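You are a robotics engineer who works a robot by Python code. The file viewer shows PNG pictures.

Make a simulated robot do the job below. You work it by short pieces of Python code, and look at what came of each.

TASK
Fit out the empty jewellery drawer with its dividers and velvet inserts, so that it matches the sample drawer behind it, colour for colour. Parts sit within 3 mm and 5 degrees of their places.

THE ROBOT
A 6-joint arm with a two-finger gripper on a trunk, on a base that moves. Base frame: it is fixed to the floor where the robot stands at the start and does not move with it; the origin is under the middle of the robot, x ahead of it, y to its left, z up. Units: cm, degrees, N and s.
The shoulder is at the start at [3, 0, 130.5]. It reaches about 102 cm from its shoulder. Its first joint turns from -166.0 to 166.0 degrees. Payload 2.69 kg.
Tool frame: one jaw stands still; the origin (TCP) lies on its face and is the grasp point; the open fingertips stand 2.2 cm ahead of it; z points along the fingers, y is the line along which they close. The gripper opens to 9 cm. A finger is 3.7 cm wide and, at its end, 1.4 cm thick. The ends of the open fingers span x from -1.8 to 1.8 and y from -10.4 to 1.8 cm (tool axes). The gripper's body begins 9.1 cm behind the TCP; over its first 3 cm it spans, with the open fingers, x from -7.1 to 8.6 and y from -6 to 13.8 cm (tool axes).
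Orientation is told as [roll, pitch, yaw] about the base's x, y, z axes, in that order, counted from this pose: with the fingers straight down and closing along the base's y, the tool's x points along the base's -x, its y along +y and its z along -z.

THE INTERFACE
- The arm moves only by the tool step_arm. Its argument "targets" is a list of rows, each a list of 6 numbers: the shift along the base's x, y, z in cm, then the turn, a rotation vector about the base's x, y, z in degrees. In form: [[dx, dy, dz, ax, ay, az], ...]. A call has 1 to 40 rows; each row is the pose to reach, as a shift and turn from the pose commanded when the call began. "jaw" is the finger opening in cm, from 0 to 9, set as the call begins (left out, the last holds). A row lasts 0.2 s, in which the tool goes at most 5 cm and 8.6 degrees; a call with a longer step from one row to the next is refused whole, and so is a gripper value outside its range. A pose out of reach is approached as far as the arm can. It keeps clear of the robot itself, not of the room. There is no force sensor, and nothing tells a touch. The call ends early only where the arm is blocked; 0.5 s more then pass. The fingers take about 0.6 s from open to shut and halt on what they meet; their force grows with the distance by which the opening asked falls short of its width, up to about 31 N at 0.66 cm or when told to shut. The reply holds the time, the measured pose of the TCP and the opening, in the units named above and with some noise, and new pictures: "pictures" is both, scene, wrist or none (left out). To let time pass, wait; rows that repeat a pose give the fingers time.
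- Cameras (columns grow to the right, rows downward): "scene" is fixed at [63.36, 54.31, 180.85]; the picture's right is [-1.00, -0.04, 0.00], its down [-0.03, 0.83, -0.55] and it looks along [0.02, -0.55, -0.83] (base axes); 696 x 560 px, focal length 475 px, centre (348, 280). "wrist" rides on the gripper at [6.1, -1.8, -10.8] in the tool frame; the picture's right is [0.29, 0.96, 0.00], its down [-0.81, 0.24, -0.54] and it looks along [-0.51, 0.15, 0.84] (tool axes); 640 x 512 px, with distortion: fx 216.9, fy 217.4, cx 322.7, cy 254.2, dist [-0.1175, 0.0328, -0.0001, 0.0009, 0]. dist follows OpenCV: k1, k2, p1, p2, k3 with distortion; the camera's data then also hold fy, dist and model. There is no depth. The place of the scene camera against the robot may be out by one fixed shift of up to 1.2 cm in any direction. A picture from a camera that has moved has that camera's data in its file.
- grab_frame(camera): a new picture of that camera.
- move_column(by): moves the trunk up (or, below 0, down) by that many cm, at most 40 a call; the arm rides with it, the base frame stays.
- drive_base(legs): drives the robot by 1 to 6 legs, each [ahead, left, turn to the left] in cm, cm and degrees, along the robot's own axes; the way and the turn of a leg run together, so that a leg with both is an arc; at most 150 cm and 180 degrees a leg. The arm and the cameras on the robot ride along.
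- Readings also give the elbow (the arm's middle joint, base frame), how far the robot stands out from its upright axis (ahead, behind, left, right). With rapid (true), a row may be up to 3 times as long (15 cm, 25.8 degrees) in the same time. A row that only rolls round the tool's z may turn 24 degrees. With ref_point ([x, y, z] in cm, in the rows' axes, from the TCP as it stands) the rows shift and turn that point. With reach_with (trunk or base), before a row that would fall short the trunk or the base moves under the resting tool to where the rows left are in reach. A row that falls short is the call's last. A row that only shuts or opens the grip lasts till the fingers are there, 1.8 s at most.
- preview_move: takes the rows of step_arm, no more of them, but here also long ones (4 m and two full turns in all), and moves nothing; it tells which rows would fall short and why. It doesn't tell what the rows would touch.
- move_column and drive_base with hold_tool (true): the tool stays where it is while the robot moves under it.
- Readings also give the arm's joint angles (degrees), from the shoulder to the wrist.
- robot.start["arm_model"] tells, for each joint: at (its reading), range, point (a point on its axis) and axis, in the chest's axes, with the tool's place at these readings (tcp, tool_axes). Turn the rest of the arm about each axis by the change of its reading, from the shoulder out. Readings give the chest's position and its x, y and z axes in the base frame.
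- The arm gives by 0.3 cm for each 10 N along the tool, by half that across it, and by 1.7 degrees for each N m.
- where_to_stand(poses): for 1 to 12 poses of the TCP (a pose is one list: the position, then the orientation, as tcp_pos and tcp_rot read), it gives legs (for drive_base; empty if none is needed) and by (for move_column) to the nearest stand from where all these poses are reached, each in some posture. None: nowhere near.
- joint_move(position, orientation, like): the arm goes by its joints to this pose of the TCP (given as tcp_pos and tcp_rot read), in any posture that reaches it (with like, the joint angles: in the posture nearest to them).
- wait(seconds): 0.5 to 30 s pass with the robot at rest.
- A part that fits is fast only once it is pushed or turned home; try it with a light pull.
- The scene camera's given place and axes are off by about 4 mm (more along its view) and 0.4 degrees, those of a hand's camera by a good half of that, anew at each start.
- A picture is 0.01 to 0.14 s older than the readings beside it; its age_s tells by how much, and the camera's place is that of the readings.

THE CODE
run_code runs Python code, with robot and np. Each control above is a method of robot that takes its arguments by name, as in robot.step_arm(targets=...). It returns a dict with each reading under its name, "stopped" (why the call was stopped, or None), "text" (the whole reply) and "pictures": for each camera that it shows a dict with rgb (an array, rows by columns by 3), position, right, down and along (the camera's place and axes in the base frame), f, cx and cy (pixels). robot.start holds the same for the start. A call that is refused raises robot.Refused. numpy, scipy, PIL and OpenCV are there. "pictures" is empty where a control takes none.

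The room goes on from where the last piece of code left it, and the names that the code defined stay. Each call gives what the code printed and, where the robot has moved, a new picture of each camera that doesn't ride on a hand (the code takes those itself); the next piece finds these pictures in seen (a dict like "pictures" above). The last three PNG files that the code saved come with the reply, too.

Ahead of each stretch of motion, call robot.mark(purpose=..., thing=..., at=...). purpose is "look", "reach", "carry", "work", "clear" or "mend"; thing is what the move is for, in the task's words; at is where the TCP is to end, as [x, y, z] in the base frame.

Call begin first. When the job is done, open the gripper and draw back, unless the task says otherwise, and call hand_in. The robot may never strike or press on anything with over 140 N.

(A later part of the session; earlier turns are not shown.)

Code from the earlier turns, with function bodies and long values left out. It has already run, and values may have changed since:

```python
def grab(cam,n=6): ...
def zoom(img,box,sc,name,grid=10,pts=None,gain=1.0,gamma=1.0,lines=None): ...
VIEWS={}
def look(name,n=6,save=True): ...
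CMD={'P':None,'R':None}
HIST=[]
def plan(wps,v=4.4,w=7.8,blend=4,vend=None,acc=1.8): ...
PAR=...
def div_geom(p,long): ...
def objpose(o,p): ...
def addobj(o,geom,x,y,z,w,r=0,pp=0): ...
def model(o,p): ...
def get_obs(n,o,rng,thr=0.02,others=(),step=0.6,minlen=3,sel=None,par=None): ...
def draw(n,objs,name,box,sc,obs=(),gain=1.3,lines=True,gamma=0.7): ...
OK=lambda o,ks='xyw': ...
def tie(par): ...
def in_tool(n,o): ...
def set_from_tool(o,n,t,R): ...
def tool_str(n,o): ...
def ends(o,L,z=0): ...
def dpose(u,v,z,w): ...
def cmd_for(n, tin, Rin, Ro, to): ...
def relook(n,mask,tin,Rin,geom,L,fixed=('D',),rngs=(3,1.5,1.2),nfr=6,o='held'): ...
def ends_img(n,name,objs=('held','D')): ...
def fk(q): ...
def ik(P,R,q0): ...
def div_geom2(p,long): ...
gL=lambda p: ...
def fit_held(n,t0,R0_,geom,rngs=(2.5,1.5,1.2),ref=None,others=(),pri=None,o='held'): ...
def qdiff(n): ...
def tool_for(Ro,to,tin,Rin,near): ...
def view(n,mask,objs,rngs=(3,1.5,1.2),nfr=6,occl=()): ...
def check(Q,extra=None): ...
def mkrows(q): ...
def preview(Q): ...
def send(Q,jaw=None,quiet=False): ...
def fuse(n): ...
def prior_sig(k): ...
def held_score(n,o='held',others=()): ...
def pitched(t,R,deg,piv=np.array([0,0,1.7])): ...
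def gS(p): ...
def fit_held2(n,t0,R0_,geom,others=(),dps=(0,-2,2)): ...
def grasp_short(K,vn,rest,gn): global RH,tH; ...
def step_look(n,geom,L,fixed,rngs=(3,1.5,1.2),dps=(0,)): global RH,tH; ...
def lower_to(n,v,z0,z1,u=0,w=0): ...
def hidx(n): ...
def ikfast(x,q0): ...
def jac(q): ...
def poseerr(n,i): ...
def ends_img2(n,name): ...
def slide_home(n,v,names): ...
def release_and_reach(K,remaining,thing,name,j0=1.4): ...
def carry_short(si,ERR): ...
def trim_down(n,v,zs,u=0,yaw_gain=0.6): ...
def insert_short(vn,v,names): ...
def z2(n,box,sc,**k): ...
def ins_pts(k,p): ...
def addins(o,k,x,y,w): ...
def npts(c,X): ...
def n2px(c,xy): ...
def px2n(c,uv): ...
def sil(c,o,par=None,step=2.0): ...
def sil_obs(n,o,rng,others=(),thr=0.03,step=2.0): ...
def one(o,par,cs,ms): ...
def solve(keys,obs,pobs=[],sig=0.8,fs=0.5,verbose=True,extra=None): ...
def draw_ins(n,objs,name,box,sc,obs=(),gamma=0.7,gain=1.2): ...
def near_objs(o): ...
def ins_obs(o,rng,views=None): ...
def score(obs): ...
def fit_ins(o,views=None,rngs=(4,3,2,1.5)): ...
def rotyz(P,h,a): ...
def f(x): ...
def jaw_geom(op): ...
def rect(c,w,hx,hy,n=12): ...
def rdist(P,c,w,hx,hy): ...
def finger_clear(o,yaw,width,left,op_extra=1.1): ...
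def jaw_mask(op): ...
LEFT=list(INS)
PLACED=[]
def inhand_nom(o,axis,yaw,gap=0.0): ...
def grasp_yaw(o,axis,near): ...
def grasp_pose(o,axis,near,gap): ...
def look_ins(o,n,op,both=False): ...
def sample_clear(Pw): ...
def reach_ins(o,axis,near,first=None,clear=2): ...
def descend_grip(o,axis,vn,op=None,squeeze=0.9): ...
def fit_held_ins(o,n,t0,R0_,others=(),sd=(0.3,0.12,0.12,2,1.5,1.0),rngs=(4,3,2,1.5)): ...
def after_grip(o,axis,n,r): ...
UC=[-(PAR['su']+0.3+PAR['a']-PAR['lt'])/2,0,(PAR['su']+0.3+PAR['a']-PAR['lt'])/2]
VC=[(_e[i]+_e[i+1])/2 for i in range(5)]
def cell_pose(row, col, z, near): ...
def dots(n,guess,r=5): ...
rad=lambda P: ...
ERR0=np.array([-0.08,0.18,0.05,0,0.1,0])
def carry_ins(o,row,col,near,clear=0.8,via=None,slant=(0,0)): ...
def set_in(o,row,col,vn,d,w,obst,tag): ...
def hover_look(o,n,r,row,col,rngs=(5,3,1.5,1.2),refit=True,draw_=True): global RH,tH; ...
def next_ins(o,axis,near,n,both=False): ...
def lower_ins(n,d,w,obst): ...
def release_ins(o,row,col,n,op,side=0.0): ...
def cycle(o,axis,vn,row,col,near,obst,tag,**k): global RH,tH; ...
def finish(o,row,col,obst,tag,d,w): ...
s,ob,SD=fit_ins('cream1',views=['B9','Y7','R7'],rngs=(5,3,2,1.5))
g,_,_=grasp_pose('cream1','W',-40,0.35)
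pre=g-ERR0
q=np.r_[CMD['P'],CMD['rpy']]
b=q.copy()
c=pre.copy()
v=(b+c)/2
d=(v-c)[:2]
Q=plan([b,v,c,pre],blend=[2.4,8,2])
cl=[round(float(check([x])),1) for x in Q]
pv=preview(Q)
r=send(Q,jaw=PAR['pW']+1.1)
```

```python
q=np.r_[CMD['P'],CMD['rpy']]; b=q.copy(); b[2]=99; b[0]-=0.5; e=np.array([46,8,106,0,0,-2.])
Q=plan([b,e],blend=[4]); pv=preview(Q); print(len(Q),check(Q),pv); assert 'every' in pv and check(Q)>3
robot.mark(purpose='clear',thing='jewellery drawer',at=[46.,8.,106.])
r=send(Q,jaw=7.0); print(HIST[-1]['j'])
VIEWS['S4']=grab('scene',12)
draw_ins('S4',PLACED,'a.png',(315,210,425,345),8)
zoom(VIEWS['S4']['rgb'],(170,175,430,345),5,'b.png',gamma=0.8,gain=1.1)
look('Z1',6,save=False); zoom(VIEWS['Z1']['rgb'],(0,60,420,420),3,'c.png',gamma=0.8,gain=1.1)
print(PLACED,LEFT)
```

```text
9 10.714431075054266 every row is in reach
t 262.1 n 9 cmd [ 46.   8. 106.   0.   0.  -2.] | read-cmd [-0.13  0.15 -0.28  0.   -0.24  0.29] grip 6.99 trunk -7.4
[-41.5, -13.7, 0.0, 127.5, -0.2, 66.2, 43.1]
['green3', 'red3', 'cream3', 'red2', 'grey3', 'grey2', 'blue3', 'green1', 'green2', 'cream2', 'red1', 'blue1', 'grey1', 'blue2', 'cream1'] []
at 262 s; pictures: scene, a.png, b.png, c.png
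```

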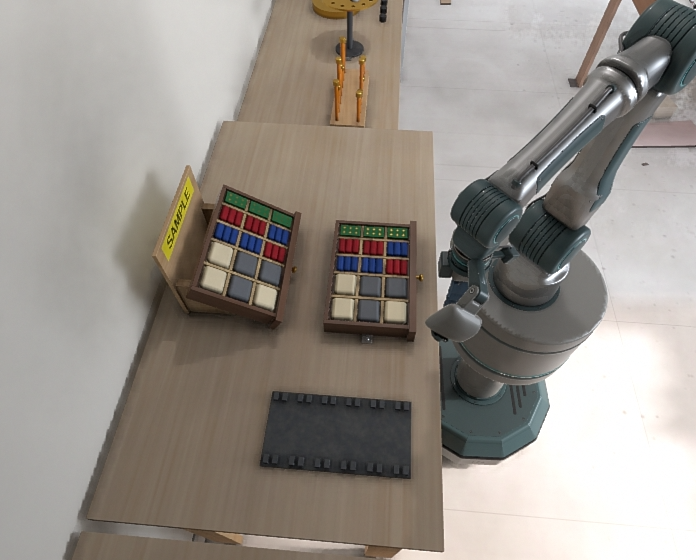

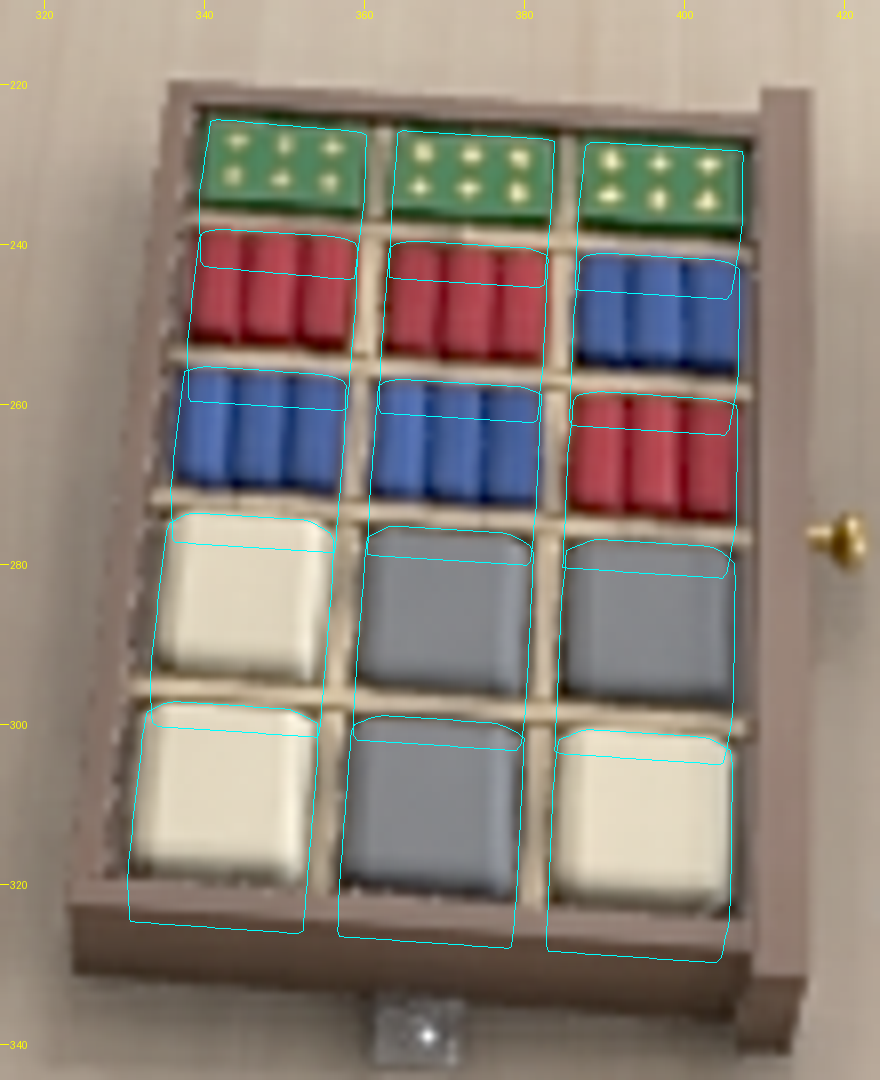

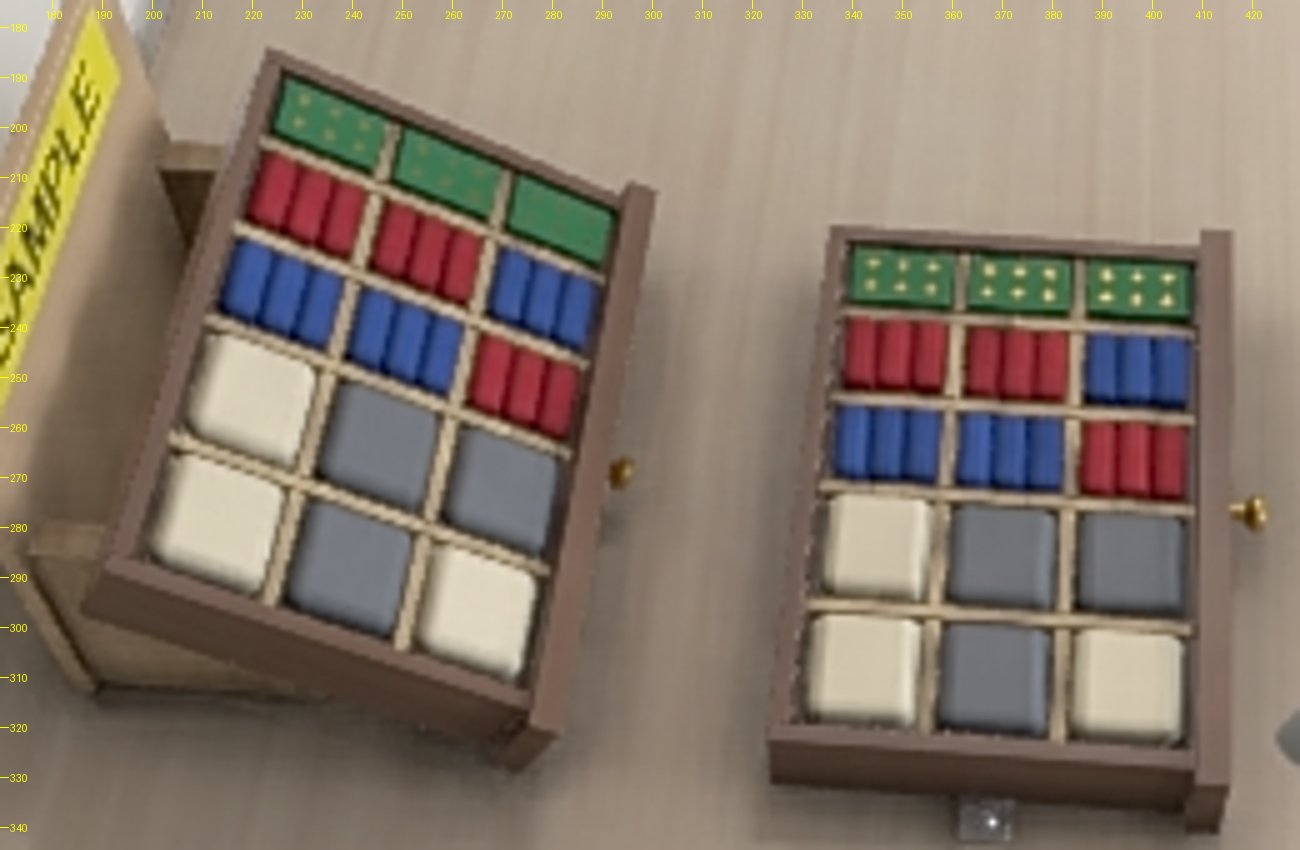

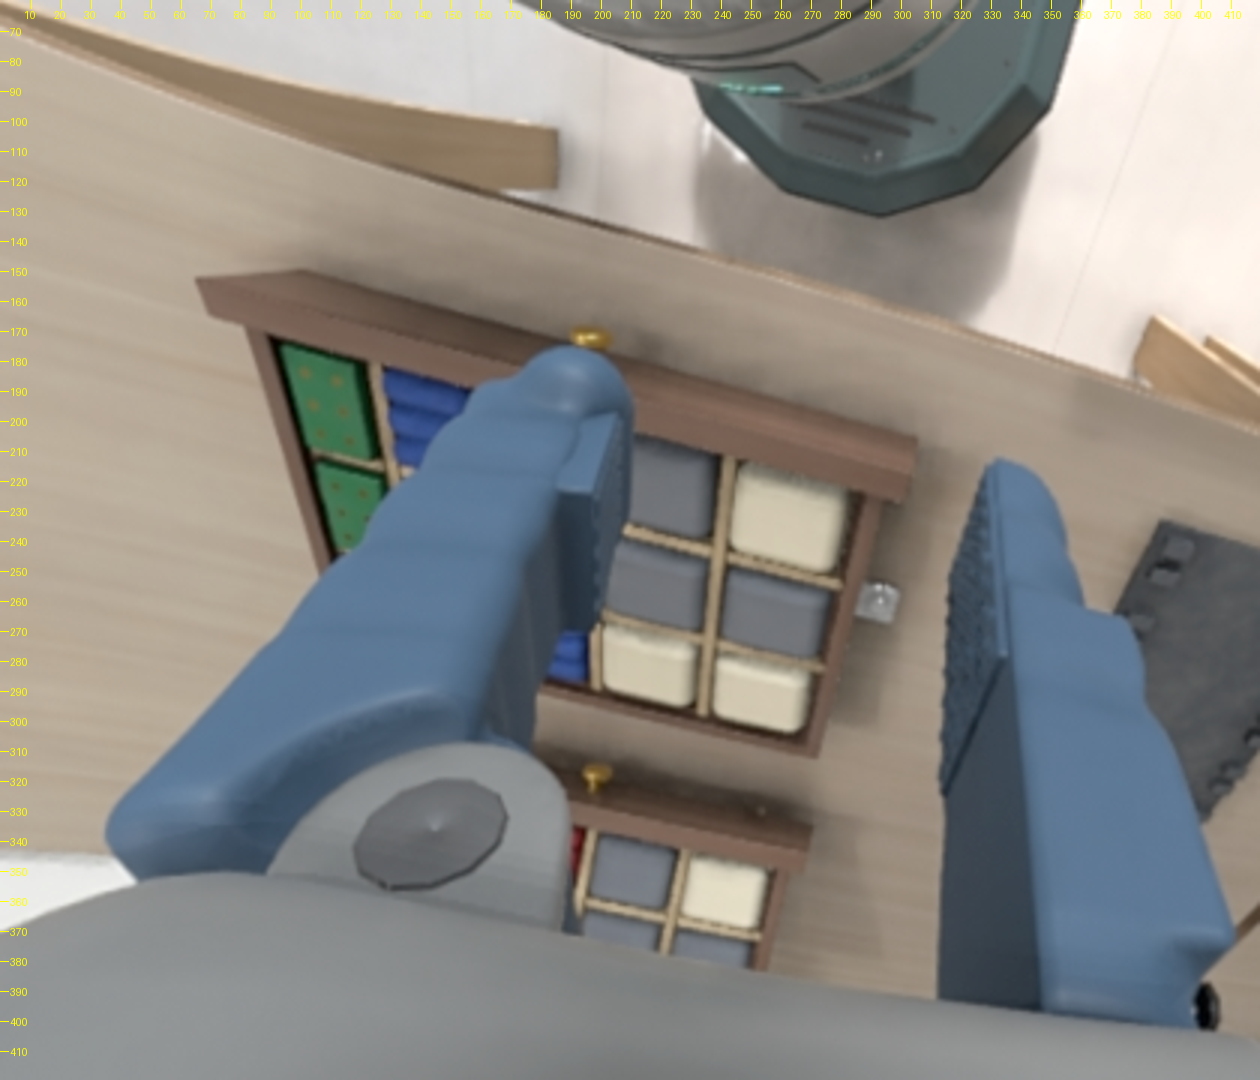

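```python
print([k for k in VIEWS][-30:])
print(UC,VC)
draw_ins('B8i',PLACED,'a.png',(170,130,420,340),5)
draw_ins('B10h',PLACED,'b.png',(100,0,520,300),3)
draw_ins('Z1',PLACED,'c.png',(70,140,310,320),5)
```

```text
['C6h', 'C6i', 'C6r', 'R7', 'R8g', 'R8h', 'R8i', 'R8r', 'B7', 'B8g', 'B8h', 'B8i', 'B8r', 'Y7', 'Y8g', 'Y8h', 'Y8i', 'Y8r', 'B9', 'B10g', 'B10h', 'B10i', 'B10r', 'C7', 'C8g', 'C8h', 'C8i', 'C8r', 'S4', 'Z1']
[-5.872691071652128, 0, 5.872691071652128] [-11.75150148691797, -7.074064747098282, -1.7973181299939704, 4.077189665036499, 10.551944534850158]
at 262 s; pictures: a.png, b.png, c.png
```

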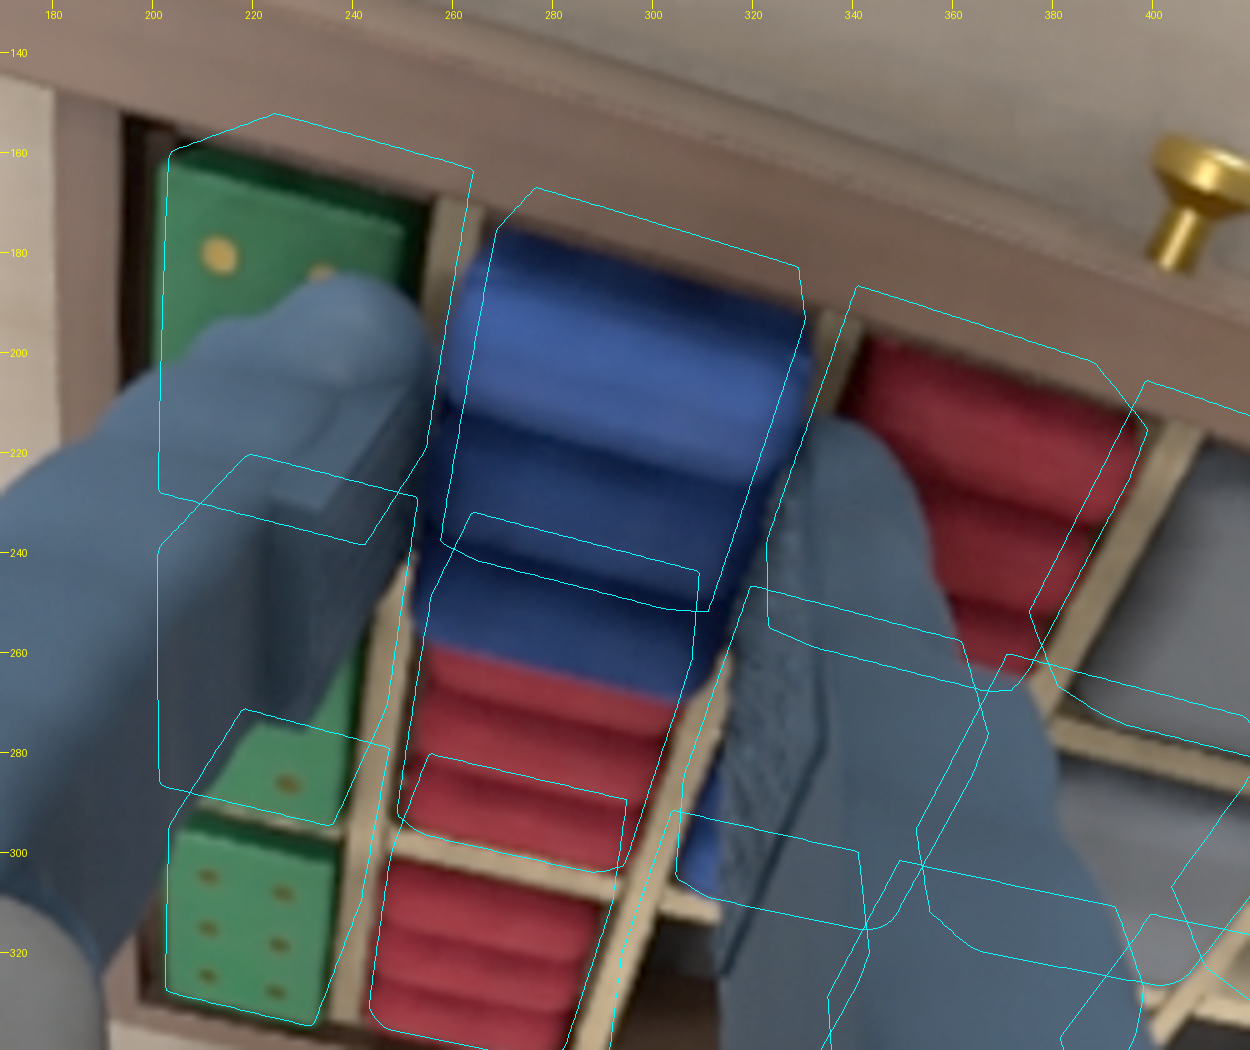

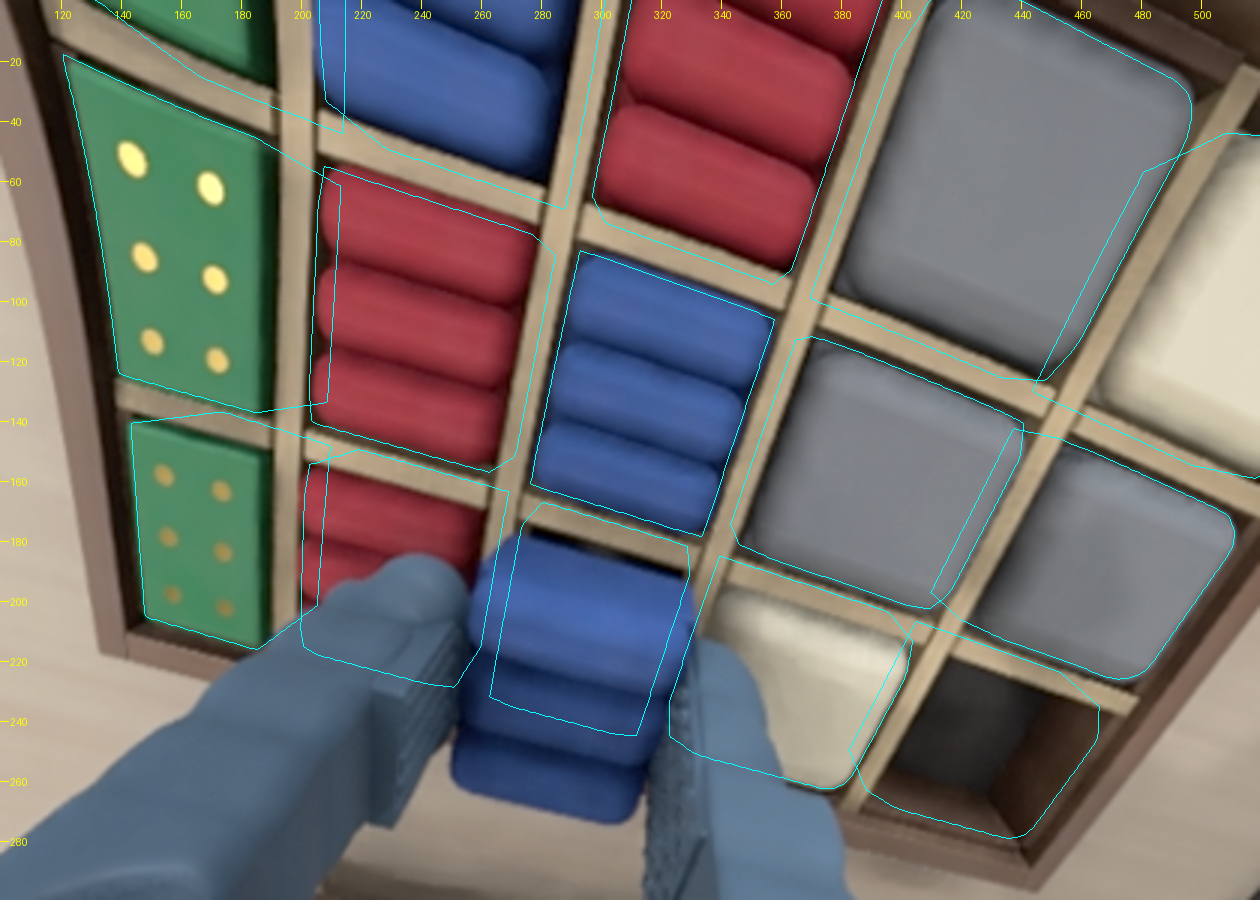

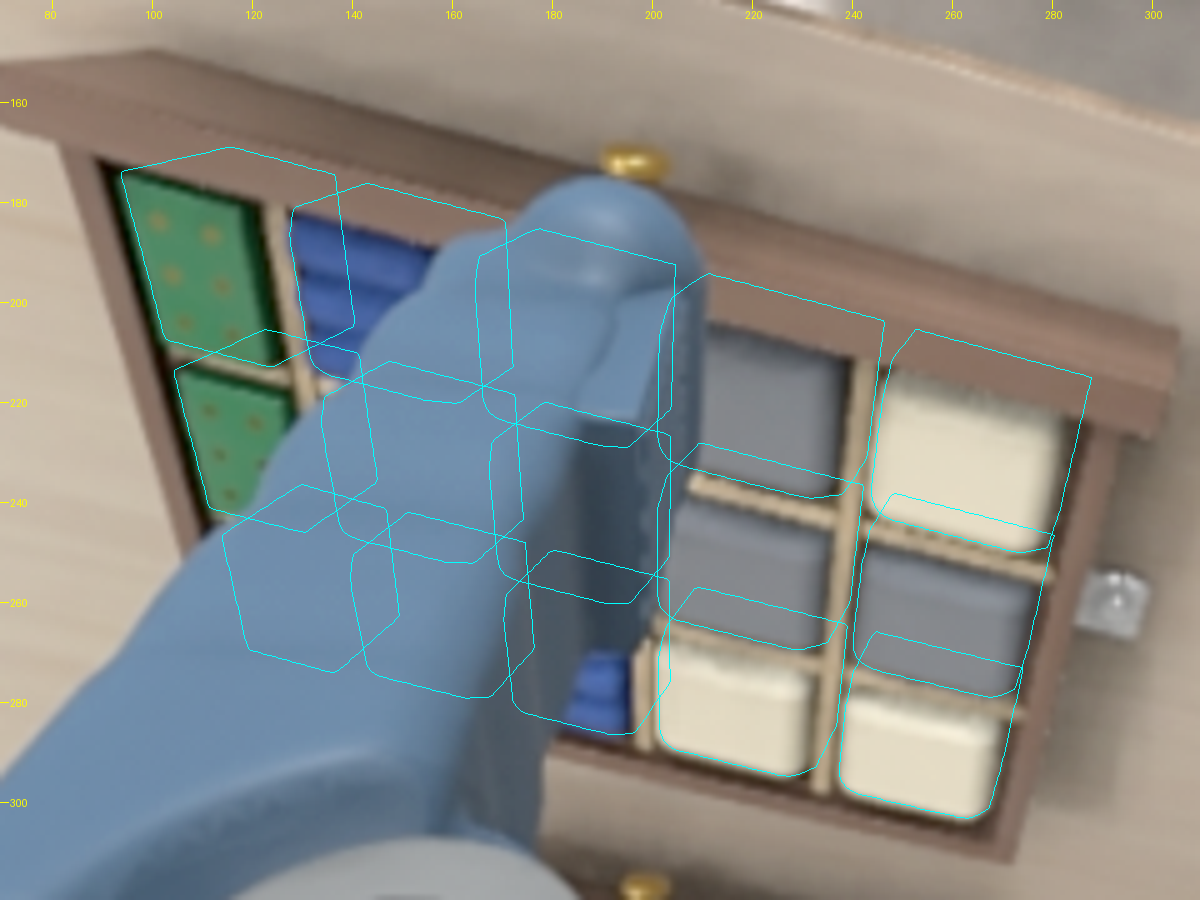

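Request:
hand_in()

```text
Handed in.
```

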